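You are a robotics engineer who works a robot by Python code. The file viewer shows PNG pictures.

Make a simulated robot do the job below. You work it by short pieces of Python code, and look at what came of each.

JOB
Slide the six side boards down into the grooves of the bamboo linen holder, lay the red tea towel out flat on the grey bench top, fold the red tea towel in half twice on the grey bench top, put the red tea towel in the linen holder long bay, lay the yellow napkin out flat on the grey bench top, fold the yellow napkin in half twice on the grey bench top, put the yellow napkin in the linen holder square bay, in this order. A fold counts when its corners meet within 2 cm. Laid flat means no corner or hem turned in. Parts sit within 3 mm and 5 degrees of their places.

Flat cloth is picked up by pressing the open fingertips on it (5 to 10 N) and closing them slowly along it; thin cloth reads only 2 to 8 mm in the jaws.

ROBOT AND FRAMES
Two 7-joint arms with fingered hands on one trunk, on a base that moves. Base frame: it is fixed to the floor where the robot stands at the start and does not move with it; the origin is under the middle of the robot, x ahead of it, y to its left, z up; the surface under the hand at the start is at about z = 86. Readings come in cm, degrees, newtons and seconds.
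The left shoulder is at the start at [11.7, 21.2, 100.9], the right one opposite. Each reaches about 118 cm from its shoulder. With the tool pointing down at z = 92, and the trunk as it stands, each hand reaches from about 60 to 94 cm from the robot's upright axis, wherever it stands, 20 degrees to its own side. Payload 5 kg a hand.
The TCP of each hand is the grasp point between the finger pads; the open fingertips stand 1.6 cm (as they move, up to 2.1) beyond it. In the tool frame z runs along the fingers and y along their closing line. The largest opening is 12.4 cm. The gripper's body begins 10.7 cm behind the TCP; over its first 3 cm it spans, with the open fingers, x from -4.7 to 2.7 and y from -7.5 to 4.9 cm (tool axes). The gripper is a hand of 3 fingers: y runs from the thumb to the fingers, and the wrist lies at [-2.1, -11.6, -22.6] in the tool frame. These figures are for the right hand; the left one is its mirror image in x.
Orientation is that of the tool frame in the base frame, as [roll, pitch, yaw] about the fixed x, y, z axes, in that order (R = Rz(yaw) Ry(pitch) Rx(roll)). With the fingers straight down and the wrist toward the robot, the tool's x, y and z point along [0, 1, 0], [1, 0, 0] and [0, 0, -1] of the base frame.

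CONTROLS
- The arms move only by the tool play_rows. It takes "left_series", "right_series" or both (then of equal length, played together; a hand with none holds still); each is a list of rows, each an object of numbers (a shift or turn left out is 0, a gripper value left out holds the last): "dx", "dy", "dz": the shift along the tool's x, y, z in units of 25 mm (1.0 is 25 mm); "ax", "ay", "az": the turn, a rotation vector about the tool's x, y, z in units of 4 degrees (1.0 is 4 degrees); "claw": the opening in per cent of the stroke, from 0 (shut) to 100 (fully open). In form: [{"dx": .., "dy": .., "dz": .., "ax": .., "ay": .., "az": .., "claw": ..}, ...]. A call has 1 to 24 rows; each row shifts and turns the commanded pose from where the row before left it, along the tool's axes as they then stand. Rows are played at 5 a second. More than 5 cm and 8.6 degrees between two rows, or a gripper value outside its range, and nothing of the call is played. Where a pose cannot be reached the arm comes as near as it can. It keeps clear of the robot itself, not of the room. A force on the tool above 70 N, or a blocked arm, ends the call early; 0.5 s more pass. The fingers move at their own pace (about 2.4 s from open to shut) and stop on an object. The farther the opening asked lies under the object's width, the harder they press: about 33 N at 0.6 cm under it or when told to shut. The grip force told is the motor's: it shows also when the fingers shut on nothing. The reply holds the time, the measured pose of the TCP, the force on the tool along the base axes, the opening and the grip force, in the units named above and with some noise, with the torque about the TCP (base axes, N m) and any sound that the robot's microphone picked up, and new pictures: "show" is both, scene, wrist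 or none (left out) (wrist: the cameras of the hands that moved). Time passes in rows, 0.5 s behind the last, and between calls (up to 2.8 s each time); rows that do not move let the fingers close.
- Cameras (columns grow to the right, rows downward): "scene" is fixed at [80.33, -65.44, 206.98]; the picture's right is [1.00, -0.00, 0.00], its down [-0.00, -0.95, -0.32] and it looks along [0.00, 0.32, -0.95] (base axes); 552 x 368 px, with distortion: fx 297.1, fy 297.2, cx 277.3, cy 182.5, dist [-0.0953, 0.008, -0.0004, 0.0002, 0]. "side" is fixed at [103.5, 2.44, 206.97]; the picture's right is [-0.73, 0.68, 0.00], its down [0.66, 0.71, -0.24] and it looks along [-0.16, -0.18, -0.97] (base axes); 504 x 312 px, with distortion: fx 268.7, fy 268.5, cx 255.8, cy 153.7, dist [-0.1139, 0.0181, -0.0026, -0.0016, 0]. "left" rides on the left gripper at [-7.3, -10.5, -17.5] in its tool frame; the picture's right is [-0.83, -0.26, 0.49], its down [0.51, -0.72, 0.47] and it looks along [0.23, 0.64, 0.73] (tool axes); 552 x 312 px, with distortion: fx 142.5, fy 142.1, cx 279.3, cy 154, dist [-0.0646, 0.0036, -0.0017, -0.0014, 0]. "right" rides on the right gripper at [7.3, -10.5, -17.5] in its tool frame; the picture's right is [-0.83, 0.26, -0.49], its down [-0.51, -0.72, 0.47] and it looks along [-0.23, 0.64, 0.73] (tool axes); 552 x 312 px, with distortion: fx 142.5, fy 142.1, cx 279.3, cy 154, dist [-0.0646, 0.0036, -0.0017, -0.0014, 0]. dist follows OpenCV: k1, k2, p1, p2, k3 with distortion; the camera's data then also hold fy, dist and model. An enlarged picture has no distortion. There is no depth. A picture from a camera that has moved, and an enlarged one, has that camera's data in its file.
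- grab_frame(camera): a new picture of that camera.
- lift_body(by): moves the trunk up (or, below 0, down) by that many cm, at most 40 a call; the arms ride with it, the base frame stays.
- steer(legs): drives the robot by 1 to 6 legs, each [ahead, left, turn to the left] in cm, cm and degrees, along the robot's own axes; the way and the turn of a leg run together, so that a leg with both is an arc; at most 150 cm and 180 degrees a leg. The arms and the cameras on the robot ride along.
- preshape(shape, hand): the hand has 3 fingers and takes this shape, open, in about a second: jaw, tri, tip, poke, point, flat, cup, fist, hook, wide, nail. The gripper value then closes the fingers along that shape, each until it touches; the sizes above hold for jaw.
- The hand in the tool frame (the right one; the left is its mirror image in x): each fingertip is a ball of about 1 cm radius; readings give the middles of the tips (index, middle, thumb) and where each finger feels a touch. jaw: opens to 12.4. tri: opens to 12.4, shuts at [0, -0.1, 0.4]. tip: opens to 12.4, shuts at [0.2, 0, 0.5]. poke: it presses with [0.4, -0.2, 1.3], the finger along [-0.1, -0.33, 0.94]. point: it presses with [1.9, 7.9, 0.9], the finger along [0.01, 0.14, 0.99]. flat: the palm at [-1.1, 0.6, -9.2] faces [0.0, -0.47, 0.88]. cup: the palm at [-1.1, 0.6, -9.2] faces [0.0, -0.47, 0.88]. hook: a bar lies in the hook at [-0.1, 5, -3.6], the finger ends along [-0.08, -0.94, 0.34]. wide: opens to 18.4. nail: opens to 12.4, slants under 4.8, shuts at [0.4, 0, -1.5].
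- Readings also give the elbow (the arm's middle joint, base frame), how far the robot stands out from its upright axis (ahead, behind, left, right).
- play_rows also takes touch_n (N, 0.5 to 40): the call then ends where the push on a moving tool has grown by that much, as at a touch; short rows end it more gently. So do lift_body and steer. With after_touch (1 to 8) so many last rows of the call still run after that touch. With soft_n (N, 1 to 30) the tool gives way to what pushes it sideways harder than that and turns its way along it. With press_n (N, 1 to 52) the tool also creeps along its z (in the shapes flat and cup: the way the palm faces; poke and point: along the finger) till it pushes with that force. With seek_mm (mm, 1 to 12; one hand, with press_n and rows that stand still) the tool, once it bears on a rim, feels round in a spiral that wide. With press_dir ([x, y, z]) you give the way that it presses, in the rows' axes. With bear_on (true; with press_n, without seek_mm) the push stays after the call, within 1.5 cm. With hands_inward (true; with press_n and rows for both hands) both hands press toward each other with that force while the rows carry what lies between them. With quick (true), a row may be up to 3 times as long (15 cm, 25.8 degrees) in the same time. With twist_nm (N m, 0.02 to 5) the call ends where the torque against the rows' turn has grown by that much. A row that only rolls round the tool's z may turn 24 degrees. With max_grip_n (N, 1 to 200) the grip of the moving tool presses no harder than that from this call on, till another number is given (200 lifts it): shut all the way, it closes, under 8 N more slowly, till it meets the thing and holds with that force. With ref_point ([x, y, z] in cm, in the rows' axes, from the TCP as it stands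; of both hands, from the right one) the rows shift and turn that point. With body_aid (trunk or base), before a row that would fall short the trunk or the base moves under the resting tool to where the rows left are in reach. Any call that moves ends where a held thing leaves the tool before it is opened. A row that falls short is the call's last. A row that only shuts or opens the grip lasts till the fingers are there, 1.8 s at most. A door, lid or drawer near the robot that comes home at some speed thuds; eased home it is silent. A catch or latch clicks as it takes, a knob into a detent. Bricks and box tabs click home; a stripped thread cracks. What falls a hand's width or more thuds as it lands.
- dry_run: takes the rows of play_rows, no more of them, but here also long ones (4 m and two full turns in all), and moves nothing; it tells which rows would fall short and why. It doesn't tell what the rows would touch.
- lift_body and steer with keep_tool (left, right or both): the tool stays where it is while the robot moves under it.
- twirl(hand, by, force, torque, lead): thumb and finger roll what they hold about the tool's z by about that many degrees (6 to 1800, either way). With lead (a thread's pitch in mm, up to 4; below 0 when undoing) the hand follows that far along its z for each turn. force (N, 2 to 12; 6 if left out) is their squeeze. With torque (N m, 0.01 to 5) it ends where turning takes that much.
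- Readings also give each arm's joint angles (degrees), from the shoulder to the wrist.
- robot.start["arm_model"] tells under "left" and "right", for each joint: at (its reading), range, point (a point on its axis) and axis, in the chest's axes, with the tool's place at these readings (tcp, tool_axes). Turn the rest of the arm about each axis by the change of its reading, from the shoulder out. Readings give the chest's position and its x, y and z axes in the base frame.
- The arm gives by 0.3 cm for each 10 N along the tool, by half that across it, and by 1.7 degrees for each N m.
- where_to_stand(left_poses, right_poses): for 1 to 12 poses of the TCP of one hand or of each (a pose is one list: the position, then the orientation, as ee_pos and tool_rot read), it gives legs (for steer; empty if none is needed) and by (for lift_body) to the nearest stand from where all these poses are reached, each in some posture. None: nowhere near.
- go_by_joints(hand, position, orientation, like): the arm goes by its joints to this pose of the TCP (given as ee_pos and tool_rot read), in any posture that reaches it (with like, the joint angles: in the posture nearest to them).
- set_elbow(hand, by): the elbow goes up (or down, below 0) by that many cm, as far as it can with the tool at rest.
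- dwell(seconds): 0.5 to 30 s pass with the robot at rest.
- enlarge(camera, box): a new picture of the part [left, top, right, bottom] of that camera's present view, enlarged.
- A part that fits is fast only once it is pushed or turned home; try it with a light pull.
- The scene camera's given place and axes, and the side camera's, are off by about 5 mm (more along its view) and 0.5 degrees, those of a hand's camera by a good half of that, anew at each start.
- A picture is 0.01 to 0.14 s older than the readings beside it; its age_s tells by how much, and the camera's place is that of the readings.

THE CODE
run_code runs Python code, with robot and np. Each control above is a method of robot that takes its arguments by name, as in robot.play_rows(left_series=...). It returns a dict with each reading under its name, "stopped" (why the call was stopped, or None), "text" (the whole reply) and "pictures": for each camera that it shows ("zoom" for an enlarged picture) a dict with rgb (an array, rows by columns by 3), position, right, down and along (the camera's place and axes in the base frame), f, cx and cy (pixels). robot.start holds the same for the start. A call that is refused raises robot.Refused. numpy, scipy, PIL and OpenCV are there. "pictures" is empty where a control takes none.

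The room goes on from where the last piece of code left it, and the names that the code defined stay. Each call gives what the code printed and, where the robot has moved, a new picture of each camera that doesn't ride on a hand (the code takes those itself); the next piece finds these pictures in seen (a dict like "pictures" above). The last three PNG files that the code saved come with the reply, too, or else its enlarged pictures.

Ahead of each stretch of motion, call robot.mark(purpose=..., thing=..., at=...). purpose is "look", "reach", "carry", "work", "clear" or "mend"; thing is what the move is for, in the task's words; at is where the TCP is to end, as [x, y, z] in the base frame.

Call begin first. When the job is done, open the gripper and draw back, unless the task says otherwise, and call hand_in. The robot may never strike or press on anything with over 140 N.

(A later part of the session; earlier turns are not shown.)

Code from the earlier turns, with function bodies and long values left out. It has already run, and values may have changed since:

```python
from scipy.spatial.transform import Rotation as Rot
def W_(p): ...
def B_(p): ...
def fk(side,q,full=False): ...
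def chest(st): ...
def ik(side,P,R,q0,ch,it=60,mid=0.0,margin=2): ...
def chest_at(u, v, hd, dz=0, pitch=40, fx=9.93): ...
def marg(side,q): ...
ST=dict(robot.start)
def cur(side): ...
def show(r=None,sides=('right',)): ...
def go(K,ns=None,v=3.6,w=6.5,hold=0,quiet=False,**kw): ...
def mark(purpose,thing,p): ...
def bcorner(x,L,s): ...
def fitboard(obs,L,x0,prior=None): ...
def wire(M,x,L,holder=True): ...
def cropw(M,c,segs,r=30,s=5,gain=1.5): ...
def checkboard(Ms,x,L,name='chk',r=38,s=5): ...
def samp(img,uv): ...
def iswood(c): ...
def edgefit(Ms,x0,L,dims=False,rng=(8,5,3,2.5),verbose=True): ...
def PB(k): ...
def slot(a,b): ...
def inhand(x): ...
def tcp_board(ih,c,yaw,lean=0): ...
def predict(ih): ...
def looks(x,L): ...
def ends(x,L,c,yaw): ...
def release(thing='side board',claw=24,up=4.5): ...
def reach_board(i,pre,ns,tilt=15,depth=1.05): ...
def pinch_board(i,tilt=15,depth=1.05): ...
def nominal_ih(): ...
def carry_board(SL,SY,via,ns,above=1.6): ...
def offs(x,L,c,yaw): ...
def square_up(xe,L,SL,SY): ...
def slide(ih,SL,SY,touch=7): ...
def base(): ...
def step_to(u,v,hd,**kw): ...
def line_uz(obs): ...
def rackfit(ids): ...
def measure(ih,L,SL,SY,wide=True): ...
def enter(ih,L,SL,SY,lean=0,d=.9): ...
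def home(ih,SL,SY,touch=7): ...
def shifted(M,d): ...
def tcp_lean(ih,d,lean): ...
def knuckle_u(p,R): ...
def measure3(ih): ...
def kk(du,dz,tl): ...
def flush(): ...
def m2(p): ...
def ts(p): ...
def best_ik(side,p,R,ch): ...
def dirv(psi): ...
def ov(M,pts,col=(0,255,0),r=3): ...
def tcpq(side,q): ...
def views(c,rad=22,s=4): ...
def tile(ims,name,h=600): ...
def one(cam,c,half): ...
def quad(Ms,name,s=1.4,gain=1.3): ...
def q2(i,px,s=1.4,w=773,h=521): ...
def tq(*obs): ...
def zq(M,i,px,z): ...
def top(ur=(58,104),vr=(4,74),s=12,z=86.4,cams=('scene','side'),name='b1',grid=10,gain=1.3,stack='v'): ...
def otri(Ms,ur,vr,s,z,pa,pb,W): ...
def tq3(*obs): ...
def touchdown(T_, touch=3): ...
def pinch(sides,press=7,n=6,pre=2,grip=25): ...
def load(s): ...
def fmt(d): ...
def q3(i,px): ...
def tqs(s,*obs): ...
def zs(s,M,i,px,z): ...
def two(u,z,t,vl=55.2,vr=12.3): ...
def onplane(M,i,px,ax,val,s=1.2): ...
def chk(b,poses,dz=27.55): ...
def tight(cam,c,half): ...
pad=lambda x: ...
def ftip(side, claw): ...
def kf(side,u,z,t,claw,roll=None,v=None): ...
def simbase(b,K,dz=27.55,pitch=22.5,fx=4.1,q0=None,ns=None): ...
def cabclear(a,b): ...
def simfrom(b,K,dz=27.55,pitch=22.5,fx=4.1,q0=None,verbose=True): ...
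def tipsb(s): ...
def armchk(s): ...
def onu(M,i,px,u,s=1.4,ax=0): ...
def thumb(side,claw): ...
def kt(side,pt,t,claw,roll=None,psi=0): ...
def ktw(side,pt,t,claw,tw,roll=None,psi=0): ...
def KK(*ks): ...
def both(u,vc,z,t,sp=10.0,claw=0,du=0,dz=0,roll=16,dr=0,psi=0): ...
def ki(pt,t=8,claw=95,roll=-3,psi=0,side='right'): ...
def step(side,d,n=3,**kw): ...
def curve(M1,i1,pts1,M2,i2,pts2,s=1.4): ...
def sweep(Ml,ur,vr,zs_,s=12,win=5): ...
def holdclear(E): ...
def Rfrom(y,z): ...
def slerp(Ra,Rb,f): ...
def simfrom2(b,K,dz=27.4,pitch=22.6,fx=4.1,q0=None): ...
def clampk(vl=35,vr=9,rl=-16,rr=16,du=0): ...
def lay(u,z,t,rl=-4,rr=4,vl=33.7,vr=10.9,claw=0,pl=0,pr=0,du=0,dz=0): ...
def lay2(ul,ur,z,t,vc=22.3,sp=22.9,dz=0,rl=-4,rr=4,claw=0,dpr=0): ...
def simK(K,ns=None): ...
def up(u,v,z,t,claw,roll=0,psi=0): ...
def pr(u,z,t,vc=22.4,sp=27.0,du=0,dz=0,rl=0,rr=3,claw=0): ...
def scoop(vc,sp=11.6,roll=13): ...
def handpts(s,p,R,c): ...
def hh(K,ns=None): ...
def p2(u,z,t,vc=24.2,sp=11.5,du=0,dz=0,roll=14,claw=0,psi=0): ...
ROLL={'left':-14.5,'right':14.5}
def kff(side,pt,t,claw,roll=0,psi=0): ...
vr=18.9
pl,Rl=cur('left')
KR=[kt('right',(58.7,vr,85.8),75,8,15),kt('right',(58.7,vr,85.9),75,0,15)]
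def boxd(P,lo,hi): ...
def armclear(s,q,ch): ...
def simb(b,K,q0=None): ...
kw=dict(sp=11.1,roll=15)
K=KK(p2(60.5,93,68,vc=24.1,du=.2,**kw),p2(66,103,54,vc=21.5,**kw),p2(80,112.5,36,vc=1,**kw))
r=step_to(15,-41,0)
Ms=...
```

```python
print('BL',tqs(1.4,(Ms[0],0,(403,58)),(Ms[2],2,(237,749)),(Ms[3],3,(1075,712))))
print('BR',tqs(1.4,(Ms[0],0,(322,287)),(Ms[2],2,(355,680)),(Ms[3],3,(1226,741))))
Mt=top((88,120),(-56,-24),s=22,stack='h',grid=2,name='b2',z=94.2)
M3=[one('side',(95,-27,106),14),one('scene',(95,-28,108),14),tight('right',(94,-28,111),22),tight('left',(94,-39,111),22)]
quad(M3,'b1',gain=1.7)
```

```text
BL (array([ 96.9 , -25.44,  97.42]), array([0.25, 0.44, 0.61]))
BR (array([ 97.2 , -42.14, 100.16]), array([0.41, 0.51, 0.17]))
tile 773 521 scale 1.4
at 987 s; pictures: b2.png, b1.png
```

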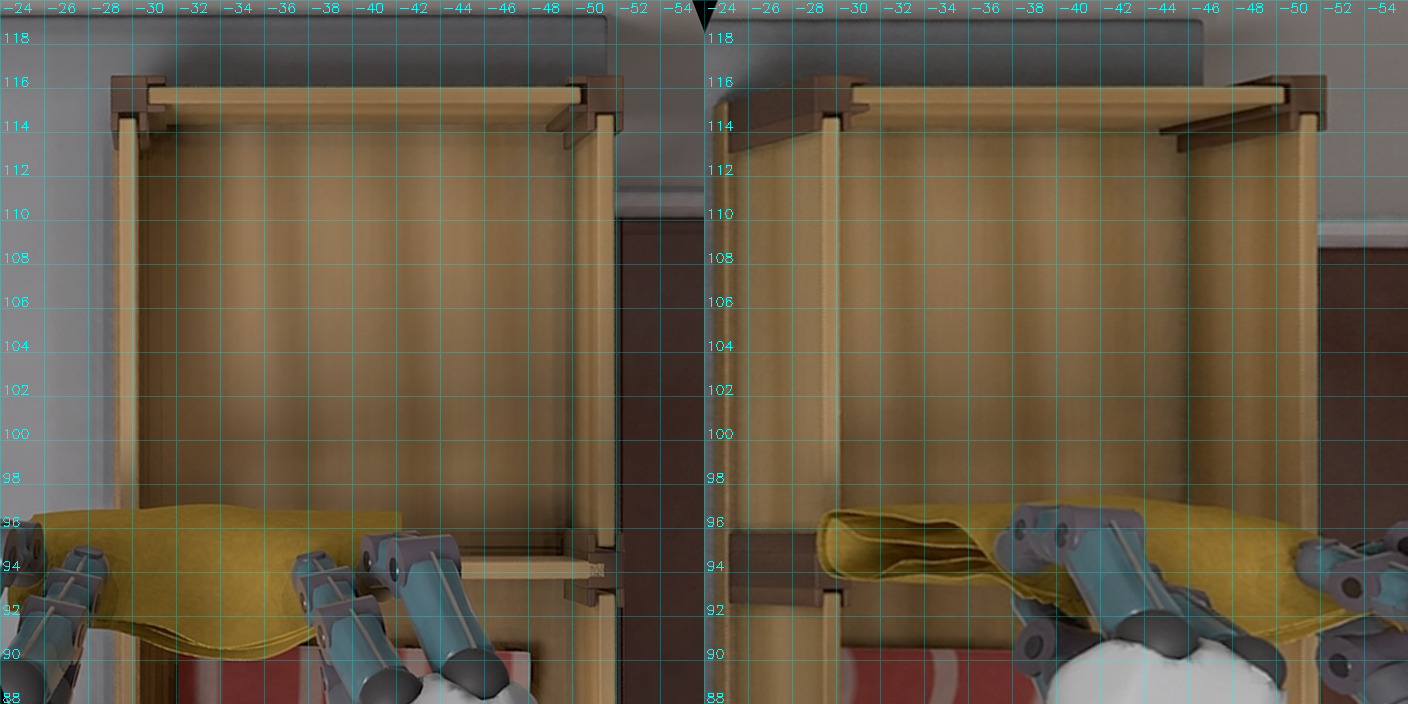

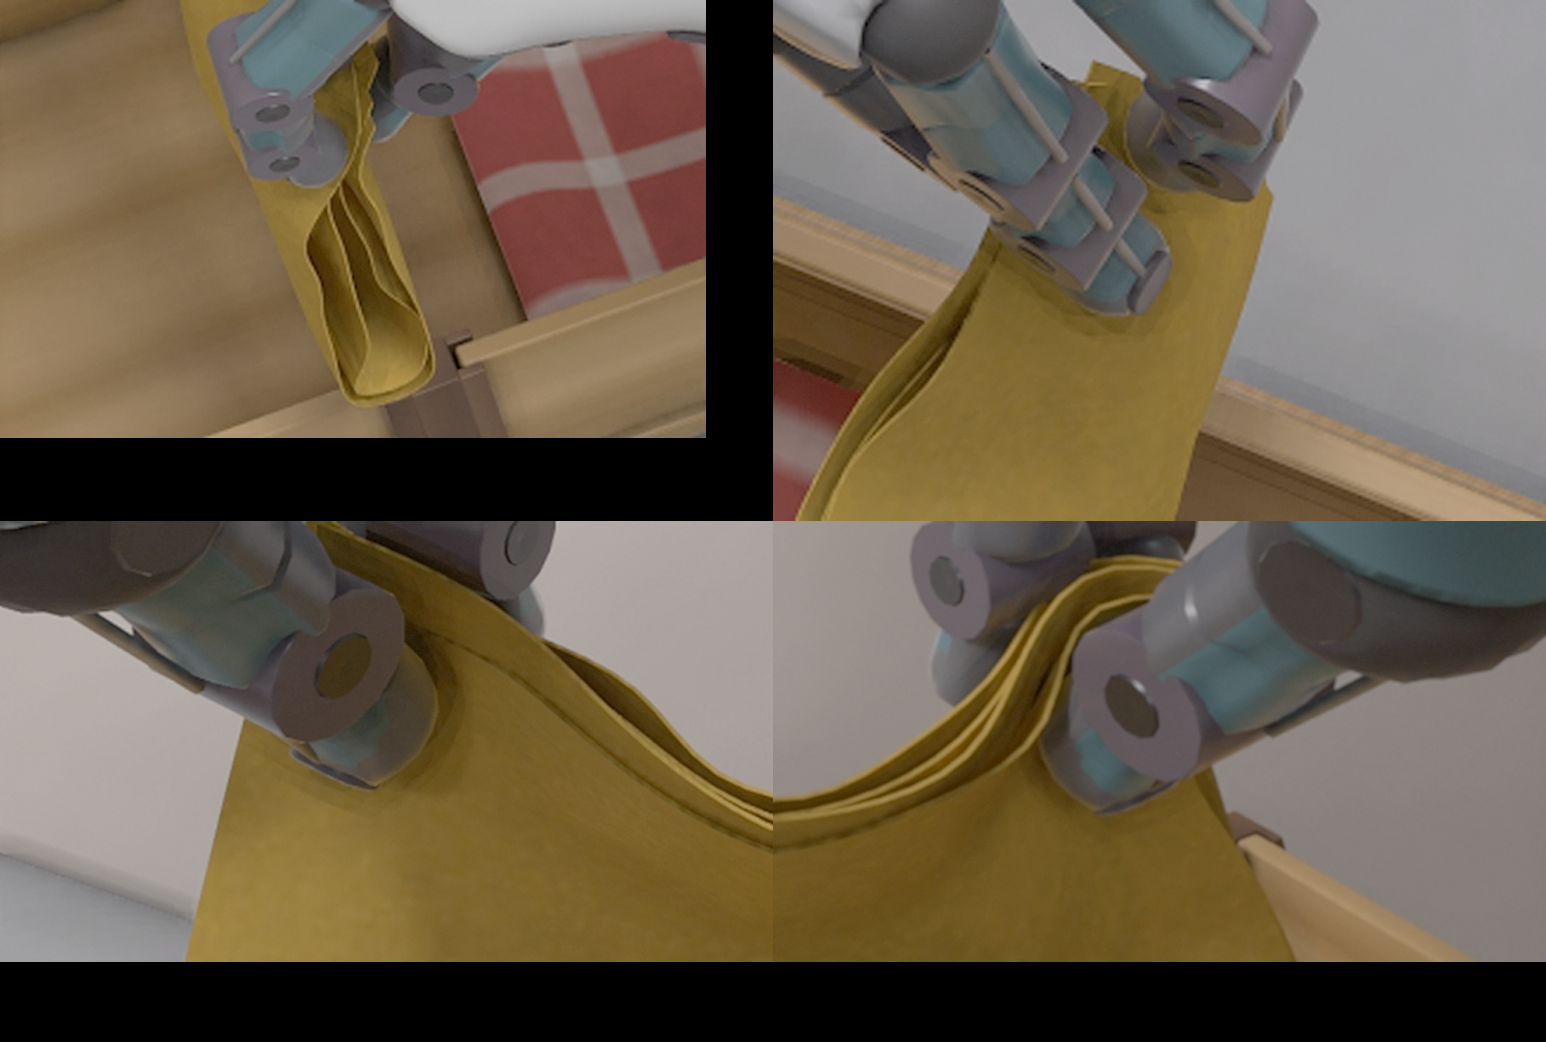

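```python
kw=dict(sp=11.1,roll=15,vc=-40.4)
K=KK(p2(109.8,110.3,33,**kw),p2(111.3,101.6,32,**kw))
hh(K,[6,6]); simK(K,[6,6])
mark('carry','yellow napkin',(102.8,-40.4,94))
r=go(K,ns=[6,6],hold=1)
for s in K: print(s,[np.round(x,1) for x in armclear(s,np.array(ST[s+'_joint angles'],float),chest(ST))])
Ms=[one('scene',(108,-40,94),42),one('side',(108,-40,94),36),one('left',(108,-40,92),70),one('right',(108,-40,92),70)]
quad(Ms,'b1',gain=1.5)
```

```text
hand-hand gap [1.5 1.5 1.6 1.6 1.6 1.6 1.7 1.7 1.7 1.7 1.7 1.7 1.7] worst [1.52 0.   0.  ]
left [6 6] err 0.00 marg 24 cab 48.1 hold 14 [ 68.  21. -37.  87.  13. -48.  43.] [55. -4. 99.]
right [6 6] err 0.00 marg 26 cab 110.4 hold 33 [ 79.  31. -58.  88.  13. -45.  64.] [ 58. -83. 107.]
  | left joints allow a turn about the tool's z of: [200.0, -80.0]
  | right joints allow a turn about the tool's z of: [170.0, -40.0]
  | stops so far: 1, the hardest at 90 N
left t 990.3 p [111.29 -34.67 101.63] psi/tilt/roll [  0.23  32.01 -14.91] F [-0.12  0.6  -0.5 ] T [ 0.03 -0.05  0.02] w 0.0 gf 6.6
   tips [[-0.95, 0.54, 0.53], [1.56, 0.74, 0.59], [-0.04, -1.53, 0.56]] q [66.2, 18.9, -34.1, 87.5, 12.2, -48.6, 39.9] elbow [54.82 -5.87 97.85]
right t 990.3 p [111.07 -45.74 101.55] psi/tilt/roll [ 0.04 31.98 15.14] F [-1.34 -0.41  0.  ] T [-0.03 -0.01  0.03] w 0.0 gf 14.8
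   tips [[0.87, 0.7, 0.6], [-1.47, 0.49, 0.43], [0.0, -1.12, 0.61]] q [79.8, 31.2, -59.4, 87.9, 12.8, -44.9, 65.4] elbow [ 57.99 -83.42 107.58]
left [np.float64(16.9), np.float64(13.2), array([54.6, -5.5, 97.9]), array([ 90.1, -26.8, 113.6])]
right [np.float64(19.2), np.float64(26.9), array([ 58. , -83.6, 107.6]), array([ 90.1, -53.6, 113.5])]
tile 773 521 scale 1.4
at 990 s; pictures: scene, side, b1.png
```

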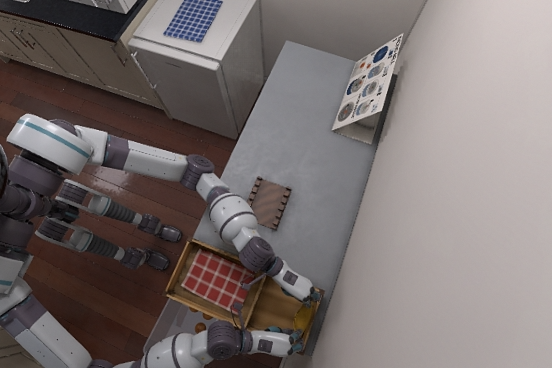

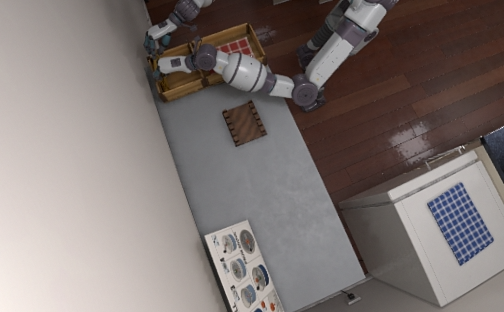

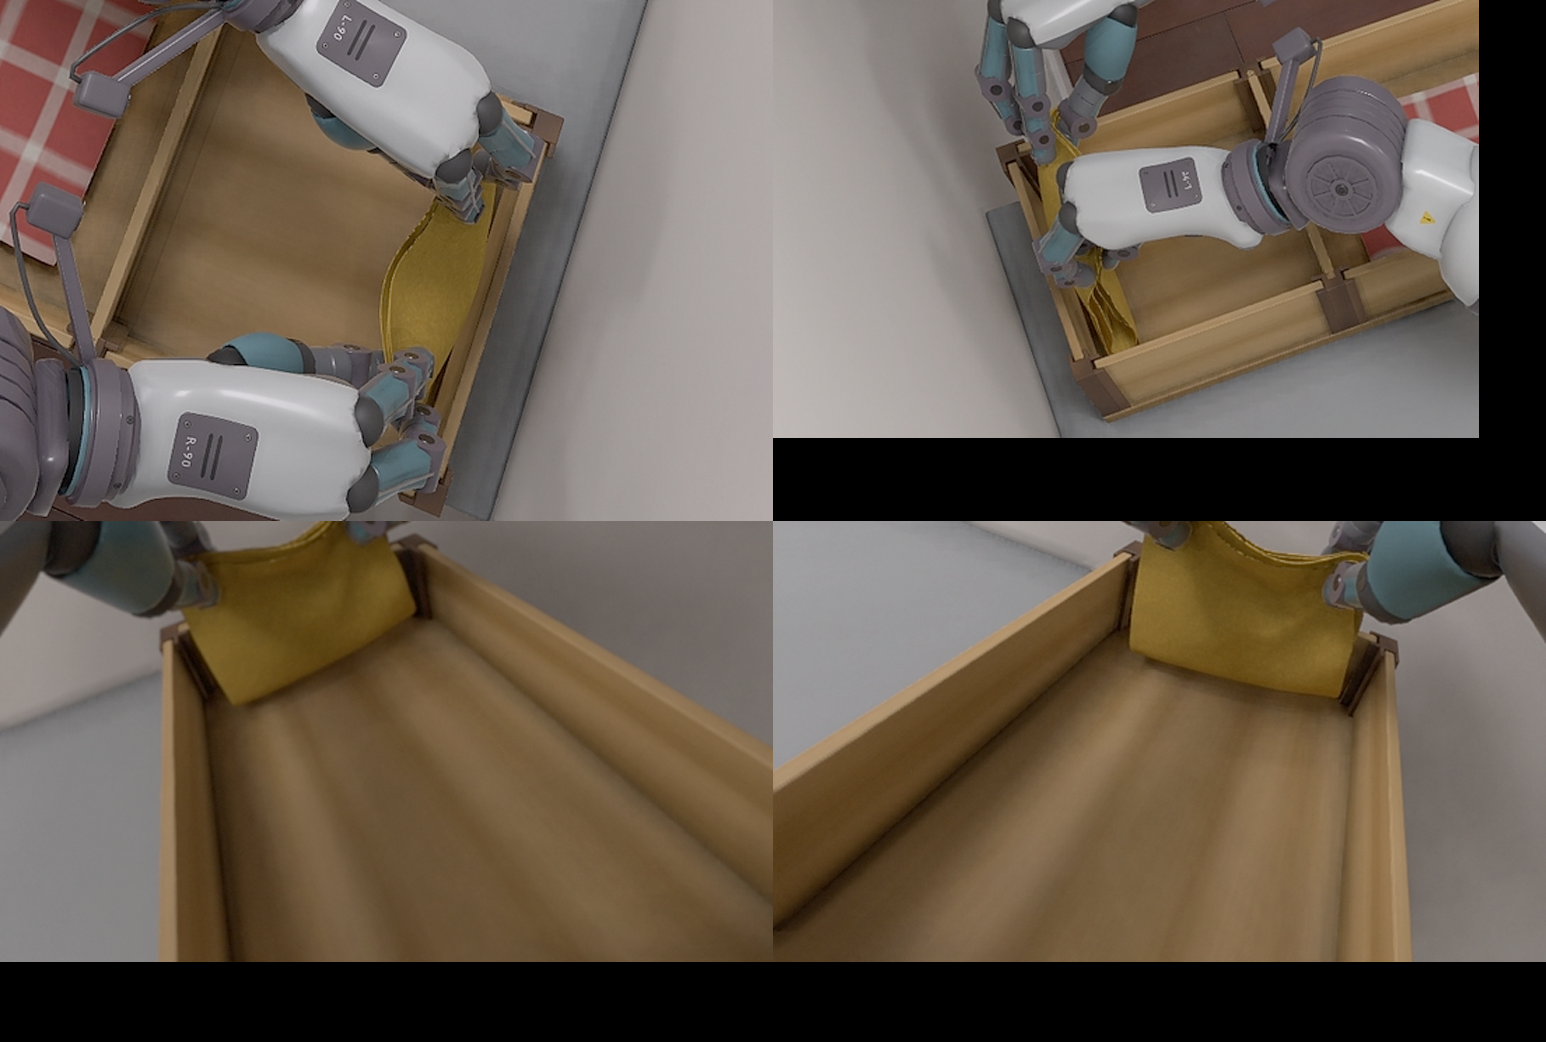

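```python
K=KK(p2(110.2,99.7,32,**kw),p2(106.3,96.7,33,**kw))
r=go(K,ns=[2,4],quiet=True)
K=KK(p2(102.9,94.3,35,**kw))
r=go(K,ns=[5],hold=1,touch_n=4)
for s in K: print(s,tipsb(s).round(2),[np.round(x,1) for x in armclear(s,np.array(ST[s+'_joint angles'],float),chest(ST))])
Ms=[one('scene',(104,-40,92),36),one('side',(104,-40,92),32),one('left',(102,-40,91),65),one('right',(102,-40,91),65)]
quad(Ms,'b1',gain=1.6)
```

```text
| left joints allow a turn about the tool's z of: [50.0, -80.0]
  | right joints allow a turn about the tool's z of: [150.0, -330.0]
  | stops so far: 1, the hardest at 90 N
left t 994.9 p [102.94 -34.68  94.01] psi/tilt/roll [  0.06  35.16 -14.98] F [-0.05  0.41 -0.4 ] T [-0.01  0.01 -0.03] w 0.0 gf 6.9
   tips [[-0.95, 0.54, 0.53], [1.56, 0.74, 0.59], [-0.04, -1.53, 0.56]] q [52.4, 21.1, -32.7, 98.5, 1.7, -44.6, 44.7] elbow [46.07 -3.98 90.93]
right t 994.9 p [102.91 -45.94  94.23] psi/tilt/roll [-0.03 34.86 15.05] F [-1.02  0.14 -0.9 ] T [-0.07 -0.03 -0.04] w 0.0 gf 15.0
   tips [[0.87, 0.7, 0.6], [-1.47, 0.49, 0.43], [0.0, -1.12, 0.61]] q [68.0, 35.4, -58.3, 99.2, -2.3, -45.6, 74.6] elbow [ 51.62 -86.74 101.8 ]
left [[103.53 -35.74  94.1 ]
 [104.1  -33.33  93.64]
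 [101.99 -34.87  92.7 ]] [np.float64(10.1), np.float64(10.0), array([45.9, -3.7, 91.1]), array([ 81.2, -26.8, 104.7])]
right [[103.68 -44.94  94.34]
 [103.76 -47.24  93.86]
 [102.32 -45.78  93.11]] [np.float64(10.9), np.float64(18.9), array([ 51.7, -86.7, 101.7]), array([ 81.2, -53.8, 105. ])]
tile 773 521 scale 1.4
at 995 s; pictures: scene, side, b1.png
```

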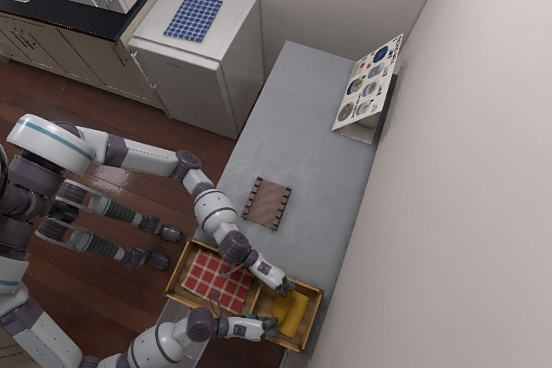

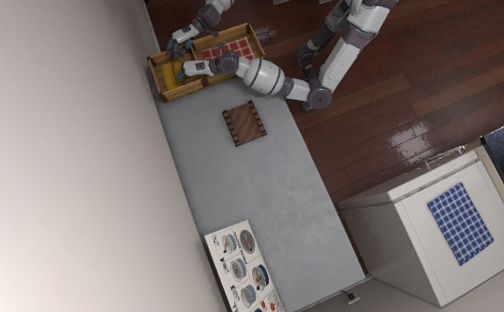

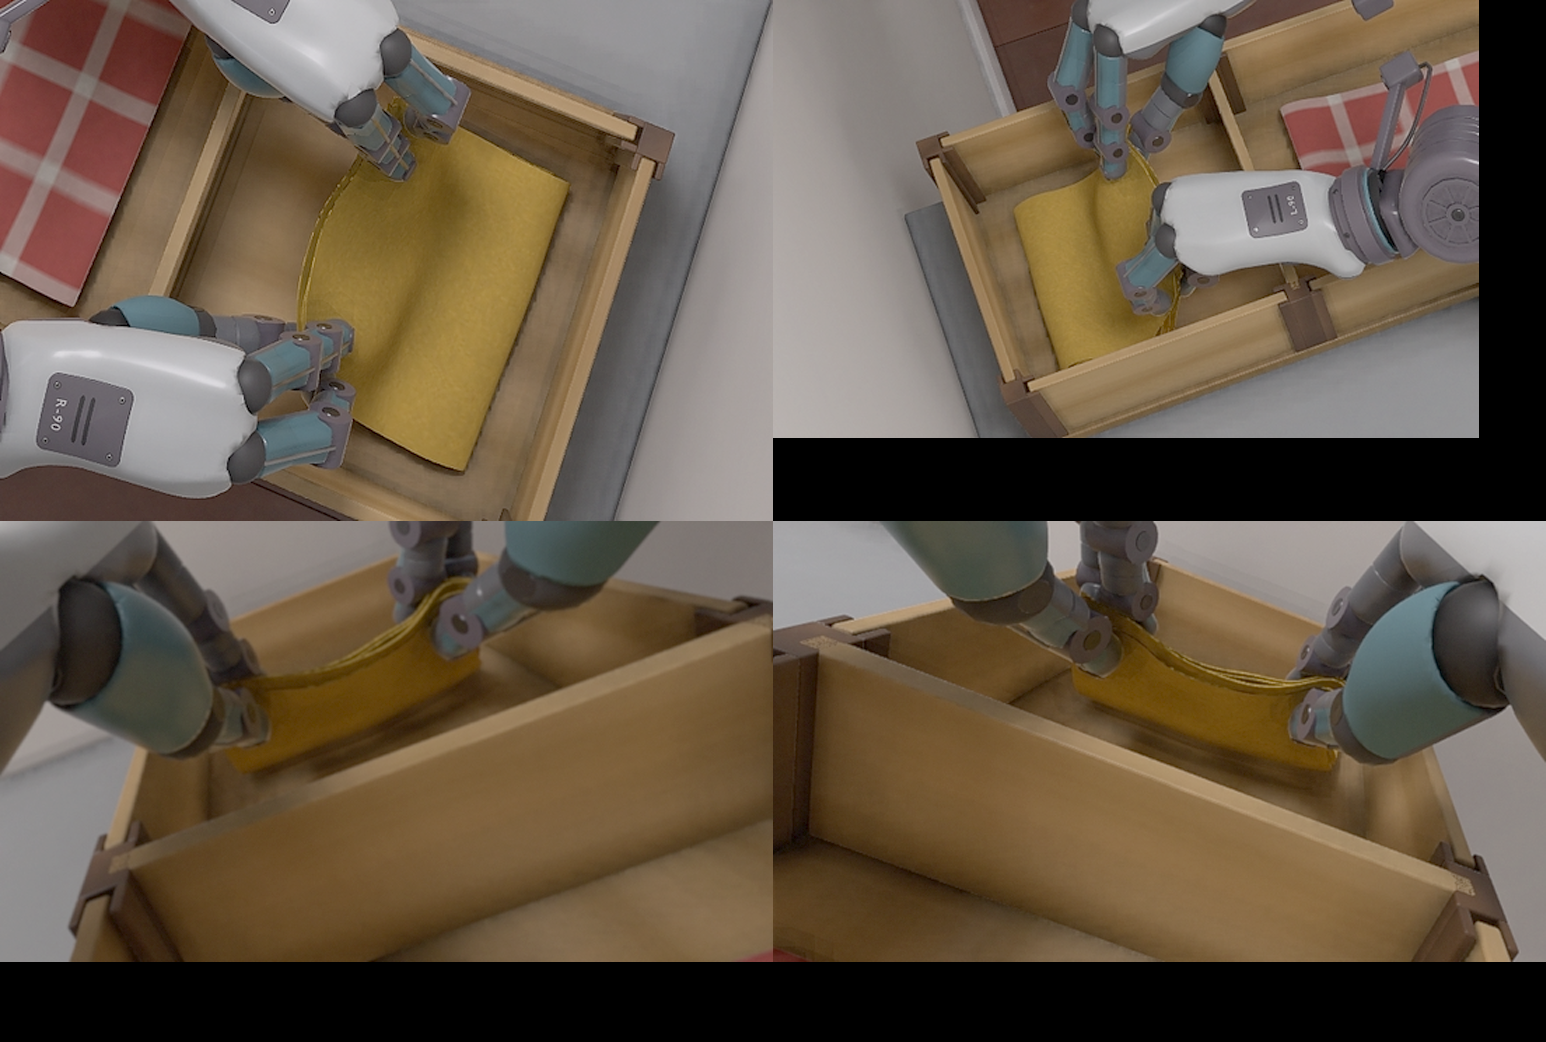

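```python
print(ROLL)
for s in ('left','right'):
    print(s, tipsb(s))
```

```text
{'left': -14.5, 'right': 14.5}
left [[103.53 -35.74  94.1 ]
 [104.1  -33.33  93.64]
 [101.99 -34.87  92.7 ]]
right [[103.68 -44.94  94.34]
 [103.76 -47.24  93.86]
 [102.32 -45.78  93.11]]
at 995 s; pictures: none, as the robot has not moved
```

```python
c=(105,-40.5,90)
Ms=[one('scene',c,32),one('side',c,28),one('left',(106,-40,90),110),one('right',(106,-40,90),110)]
quad(Ms,'b1',gain=1.3)
```

```text
tile 773 521 scale 1.4
at 995 s; pictures: b1.png
```

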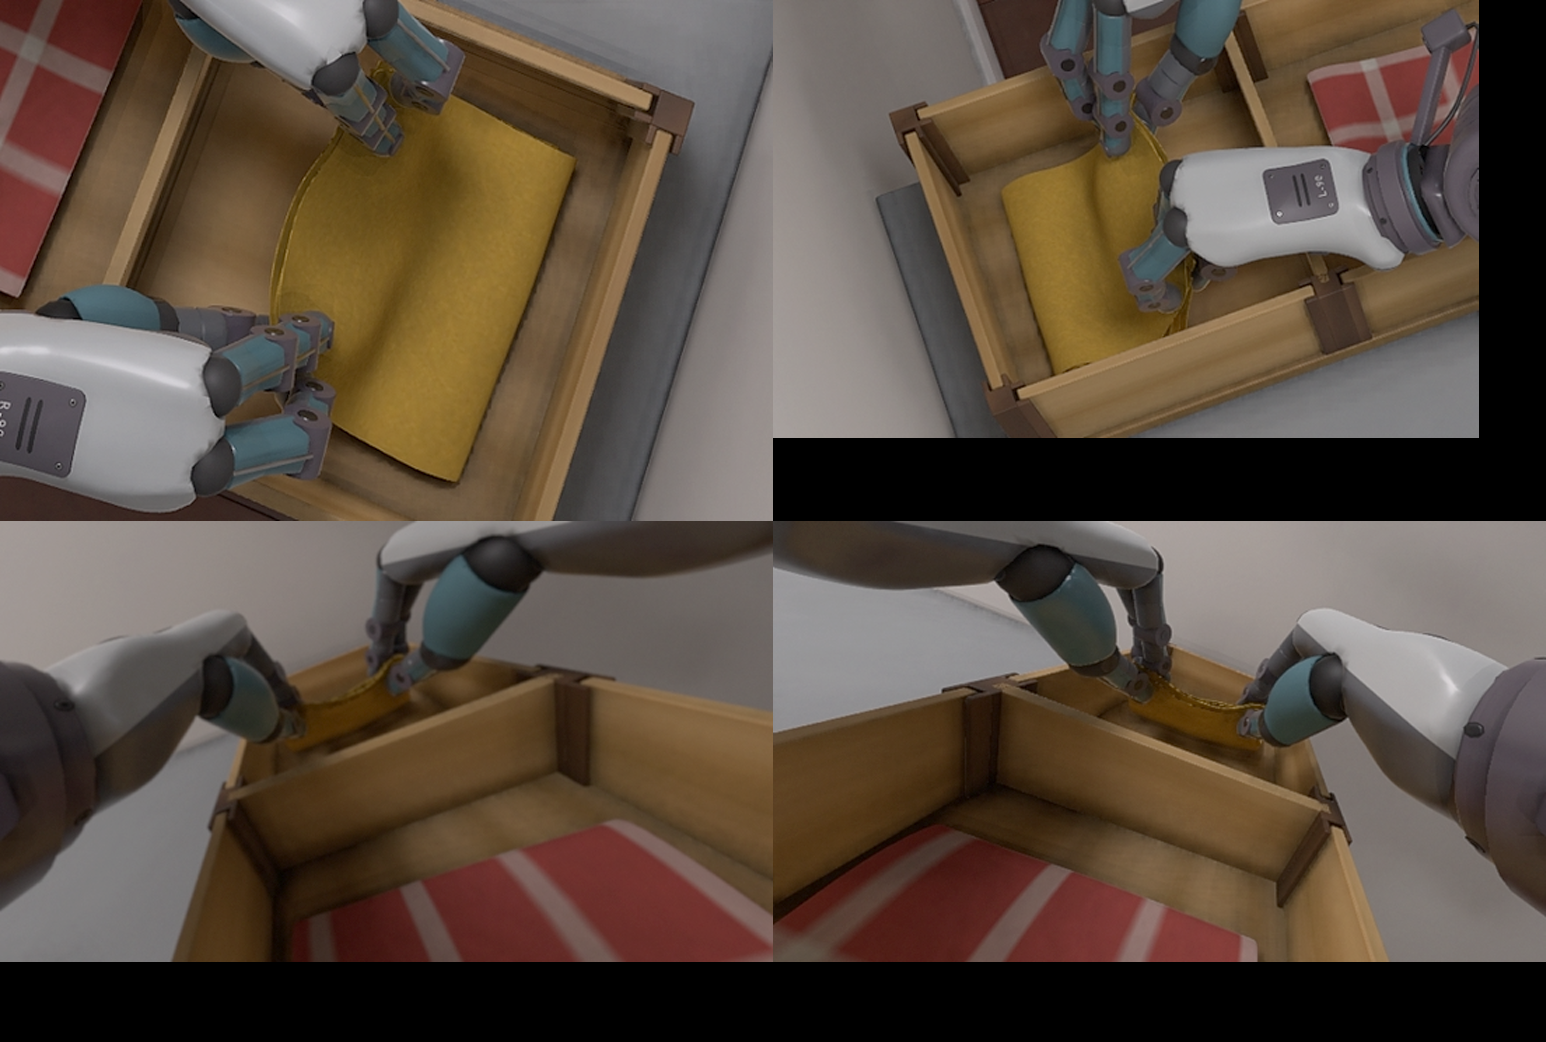

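```python
print(zs(1.4,Ms[0],0,(574,157),87.9), zs(1.4,Ms[0],0,(458,482),87.9))
print(zs(1.4,Ms[1],1,(1002,187),87.9))
Mt=top((92,118),(-54,-27),s=26,z=87.8,stack='h',name='b2',grid=2)
```

```text
[112.82 -33.41  87.9 ] [112.39 -48.84  87.9 ]
[112.12 -48.96  87.9 ]
at 995 s; pictures: b2.png
```

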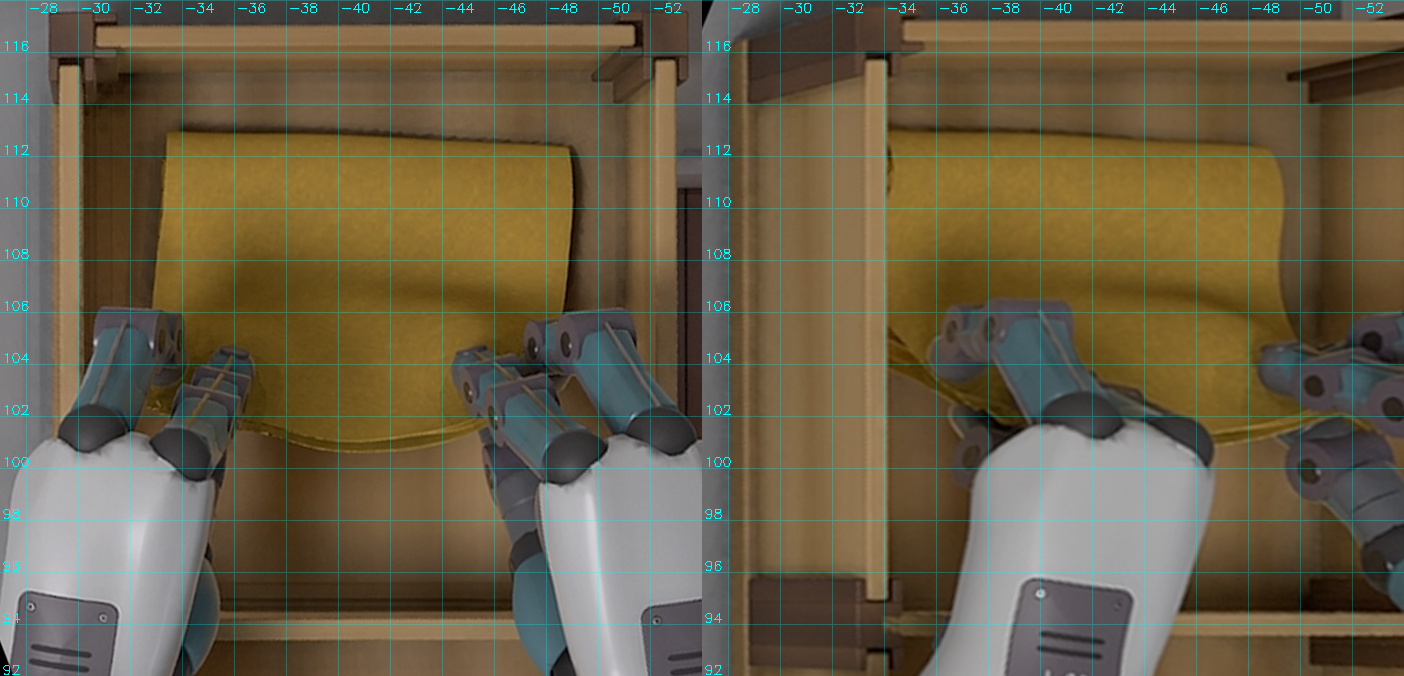

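```python
ROLL={'left':-15,'right':15}
TL=np.array([102.0,-34.87,92.7]); TR=np.array([102.3,-45.8,93.1])
Krel={'left':[kt('left',TL,35,22),kt('left',(99.6,-34.87,94.6),35,26),kt('left',(97.4,-34.7,97.0),35,28),kt('left',(95.5,-34.3,101.0),35,30)],
      'right':[kt('right',TR,35,22),kt('right',(99.8,-45.8,94.8),35,26),kt('right',(97.4,-46.0,97.0),35,28),kt('right',(95.5,-46.4,101.0),35,30)]}
ns=[4,4,3,3]
simK(Krel,ns); tr=hh(Krel,ns)
for s in Krel:
    print(s,cur(s)[0].round(2),[k[0].round(2) for k in Krel[s]])
```

```text
left [4 4 3 3] err 0.00 marg 32 cab 53.0 hold 15 [ 55.  26. -33. 112.   6. -57.  47.] [47.  0. 94.]
right [4 4 3 3] err 0.00 marg 32 cab 116.2 hold 35 [ 68.  39. -53. 112.   4. -56.  69.] [ 51. -89. 103.]
hand-hand gap [1.8 1.8 1.7 1.7 1.7 1.7 1.7 1.7 1.7 1.7 1.9 2.  2.3 2.6 2.8] worst [1.66 0.   0.  ]
left [102.94 -34.68  94.01] [array([103.79, -34.81,  94.44]), array([101.6 , -34.81,  96.49]), array([ 99.51, -34.64,  98.96]), array([ 97.71, -34.24, 103.03])]
right [102.91 -45.94  94.23] [array([104.19, -45.91,  94.7 ]), array([101.9 , -45.91,  96.55]), array([ 99.6 , -46.11,  98.82]), array([ 97.81, -46.51, 102.89])]
at 995 s; pictures: none, as the robot has not moved
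```

```python
mark('clear','yellow napkin',(97.7,-34.24,103.0))
r=go(Krel,ns=ns)
c=(105,-40.5,90)
Ms=[one('scene',c,32),one('side',c,28),one('left',(103,-40,88),110),one('right',(103,-40,88),110)]
quad(Ms,'b1',gain=1.3)
```

```text
| left joints allow a turn about the tool's z of: [280.0, -80.0]
  | right joints allow a turn about the tool's z of: [90.0, -330.0]
  | stops so far: 1, the hardest at 90 N
left t 998.3 p [ 97.68 -34.26 102.94] psi/tilt/roll [  0.06  35.16 -14.98] F [-0.37 -0.14 -0.8 ] T [0.01 0.01 0.01] w 3.83 gf 0.1
   tips [[-0.89, 2.75, 0.44], [1.62, 2.78, 0.55], [0.02, -2.98, 0.27]] q [53.5, 24.0, -31.1, 111.6, 5.3, -57.1, 44.3] elbow [46.34 -1.39 92.36]
right t 998.3 p [ 97.75 -46.43 102.91] psi/tilt/roll [-0.03 34.86 15.05] F [-0.08 -0.35 -0.8 ] T [ 0.02 -0.06 -0.03] w 3.76 gf 0.0
   tips [[0.9, 2.81, 0.51], [-1.66, 2.75, 0.46], [-0.01, -2.93, 0.25]] q [71.0, 40.3, -57.0, 112.0, 4.4, -55.6, 72.5] elbow [ 51.26 -90.13 104.99]
tile 773 521 scale 1.4
at 998 s; pictures: scene, side, b1.png
```

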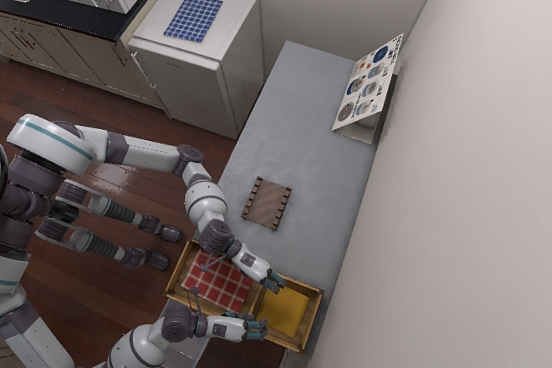

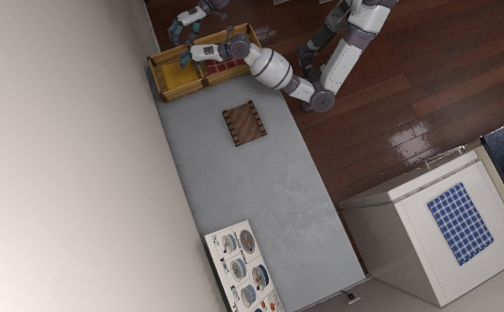

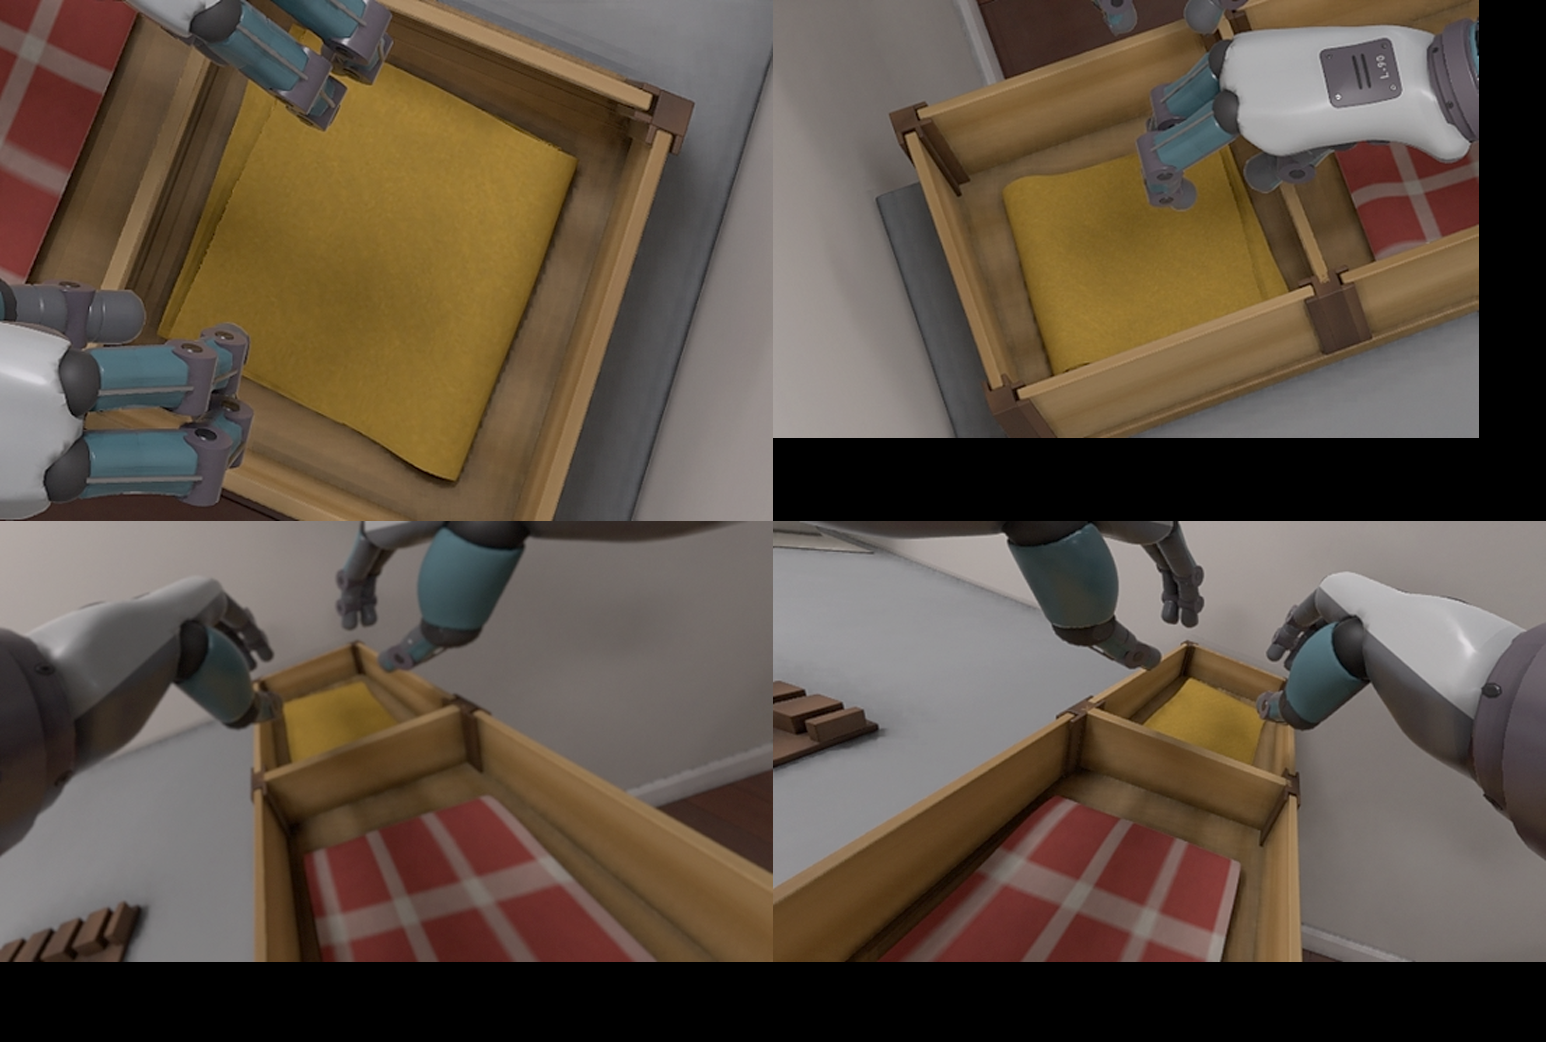

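```python
print('scene',B_(np.array([80.33,-65.44,206.98])),'side',B_(np.array([103.5,2.44,206.97])))
Kc={'left':[up(93,-29,109,35,45,-12),up(86,-22,113,35,60,-8)],
    'right':[up(93,-51,109,35,45,12),up(86,-58,113,35,60,8)]}
ns=[4,4]
simK(Kc,ns); tr=hh(Kc,ns)
Mt=top((92,118),(-54,-27),s=26,z=87.8,stack='h',name='b2',grid=2)
```

```text
scene [ 98.56 -31.96 206.98] side [ 95.61  39.7  206.97]
left [4 4] err 0.00 marg 11 cab 42.1 hold 16 [ 52.  41. -23. 133.  16. -73.  46.] [42. 11. 98.]
right [4 4] err 0.00 marg 11 cab 116.7 hold 40 [ 72.  58. -50. 133.  15. -68.  70.] [  44. -101.  113.]
hand-hand gap [ 2.7  3.9  5.8  8.2 10.6 13.6 17.2 20.3 22. ] worst [2.7 0.  0. ]
at 998 s; pictures: b2.png
```

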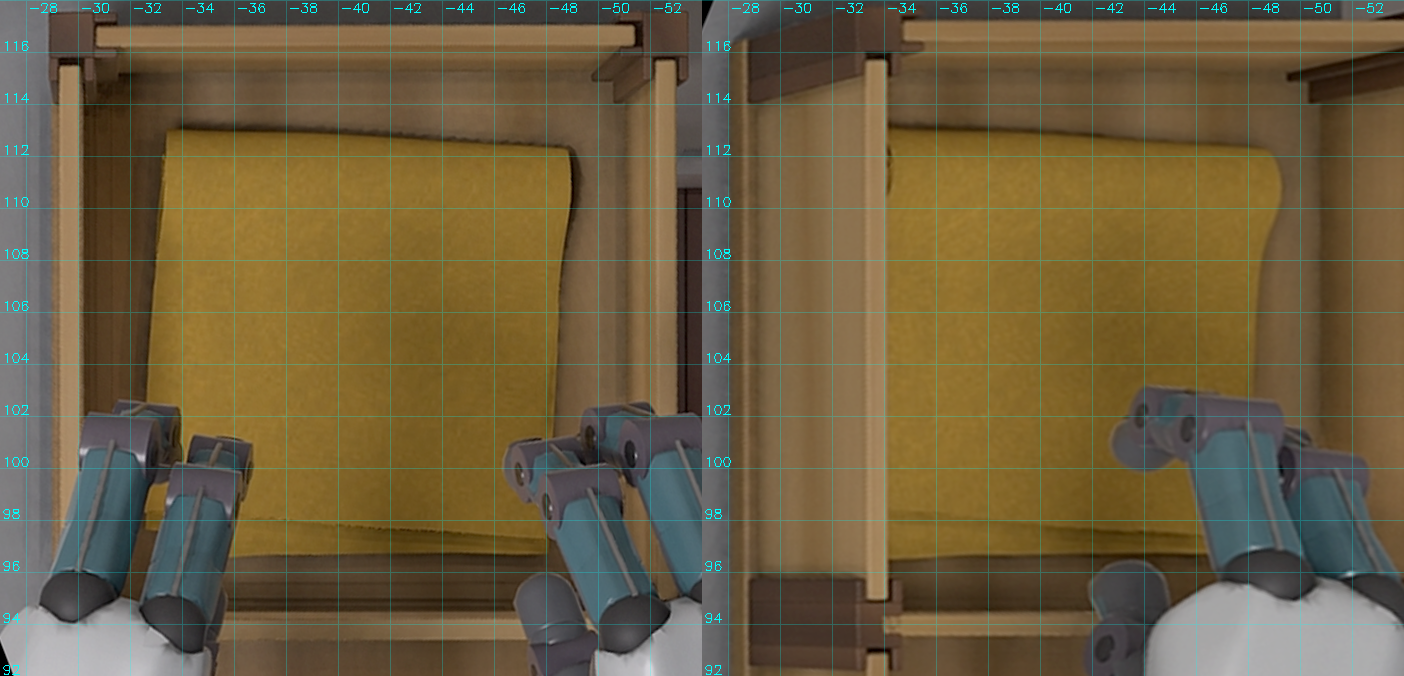

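```python
Kc={'left':[up(94,-30,109,35,50,-12),up(88,-24,114,35,75,-8)],
    'right':[up(94,-50.5,109,35,50,12),up(88,-56,114,35,75,8)]}
ns=[3,4]
simK(Kc,ns); tr=hh(Kc,ns)
mark('clear','yellow napkin',(88,-24,114))
r=go(Kc,ns=ns)
Mt=top((92,118),(-54,-27),s=26,z=87.8,stack='h',name='b2',grid=2)
Ms=[tight('scene',(98,-34,87.8),14),tight('side',(98,-36,87.8),13),tight('scene',(98,-47,87.8),14),tight('side',(98,-47,87.8),13)]
quad(Ms,'b1',gain=1.4)
```

```text
left [3 4] err 0.00 marg 14 cab 44.9 hold 16 [ 56.  38. -25. 130.  15. -74.  45.] [44.  9. 98.]
right [3 4] err 0.00 marg 13 cab 116.7 hold 40 [ 75.  55. -51. 131.  15. -70.  69.] [ 46. -99. 112.]
hand-hand gap [ 2.7  4.2  6.6  9.1 11.6 14.4 16.8 18. ] worst [2.7 0.  0. ]
  | left joints allow a turn about the tool's z of: [250.0, -100.0]
  | right joints allow a turn about the tool's z of: [90.0, -250.0]
  | stops so far: 1, the hardest at 90 N
left t 1000.3 p [ 88.04 -24.31 114.23] psi/tilt/roll [ 0.08 35.04 -7.95] F [ 0.07 -0.72  0.2 ] T [-0.01 -0.   -0.03] w 8.92 gf 0.0
   tips [[-0.89, 5.63, 0.48], [1.65, 5.54, 0.5], [0.09, -5.69, 0.36]] q [55.1, 35.7, -23.5, 130.6, 14.4, -75.9, 42.9] elbow [44.75  7.65 97.25]
right t 1000.3 p [ 87.98 -56.29 114.1 ] psi/tilt/roll [ 0.21 34.83  8.17] F [-0.41 -0.05  0.4 ] T [ 0.02 -0.02  0.04] w 8.93 gf 0.0
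   tips [[0.83, 5.46, 0.5], [-1.57, 5.55, 0.51], [-0.11, -5.62, 0.3]] q [75.7, 55.3, -52.1, 131.0, 16.0, -69.4, 69.5] elbow [ 46.3  -99.1  112.91]
tile 773 521 scale 1.4
at 1000 s; pictures: scene, side, b2.png, b1.png
```

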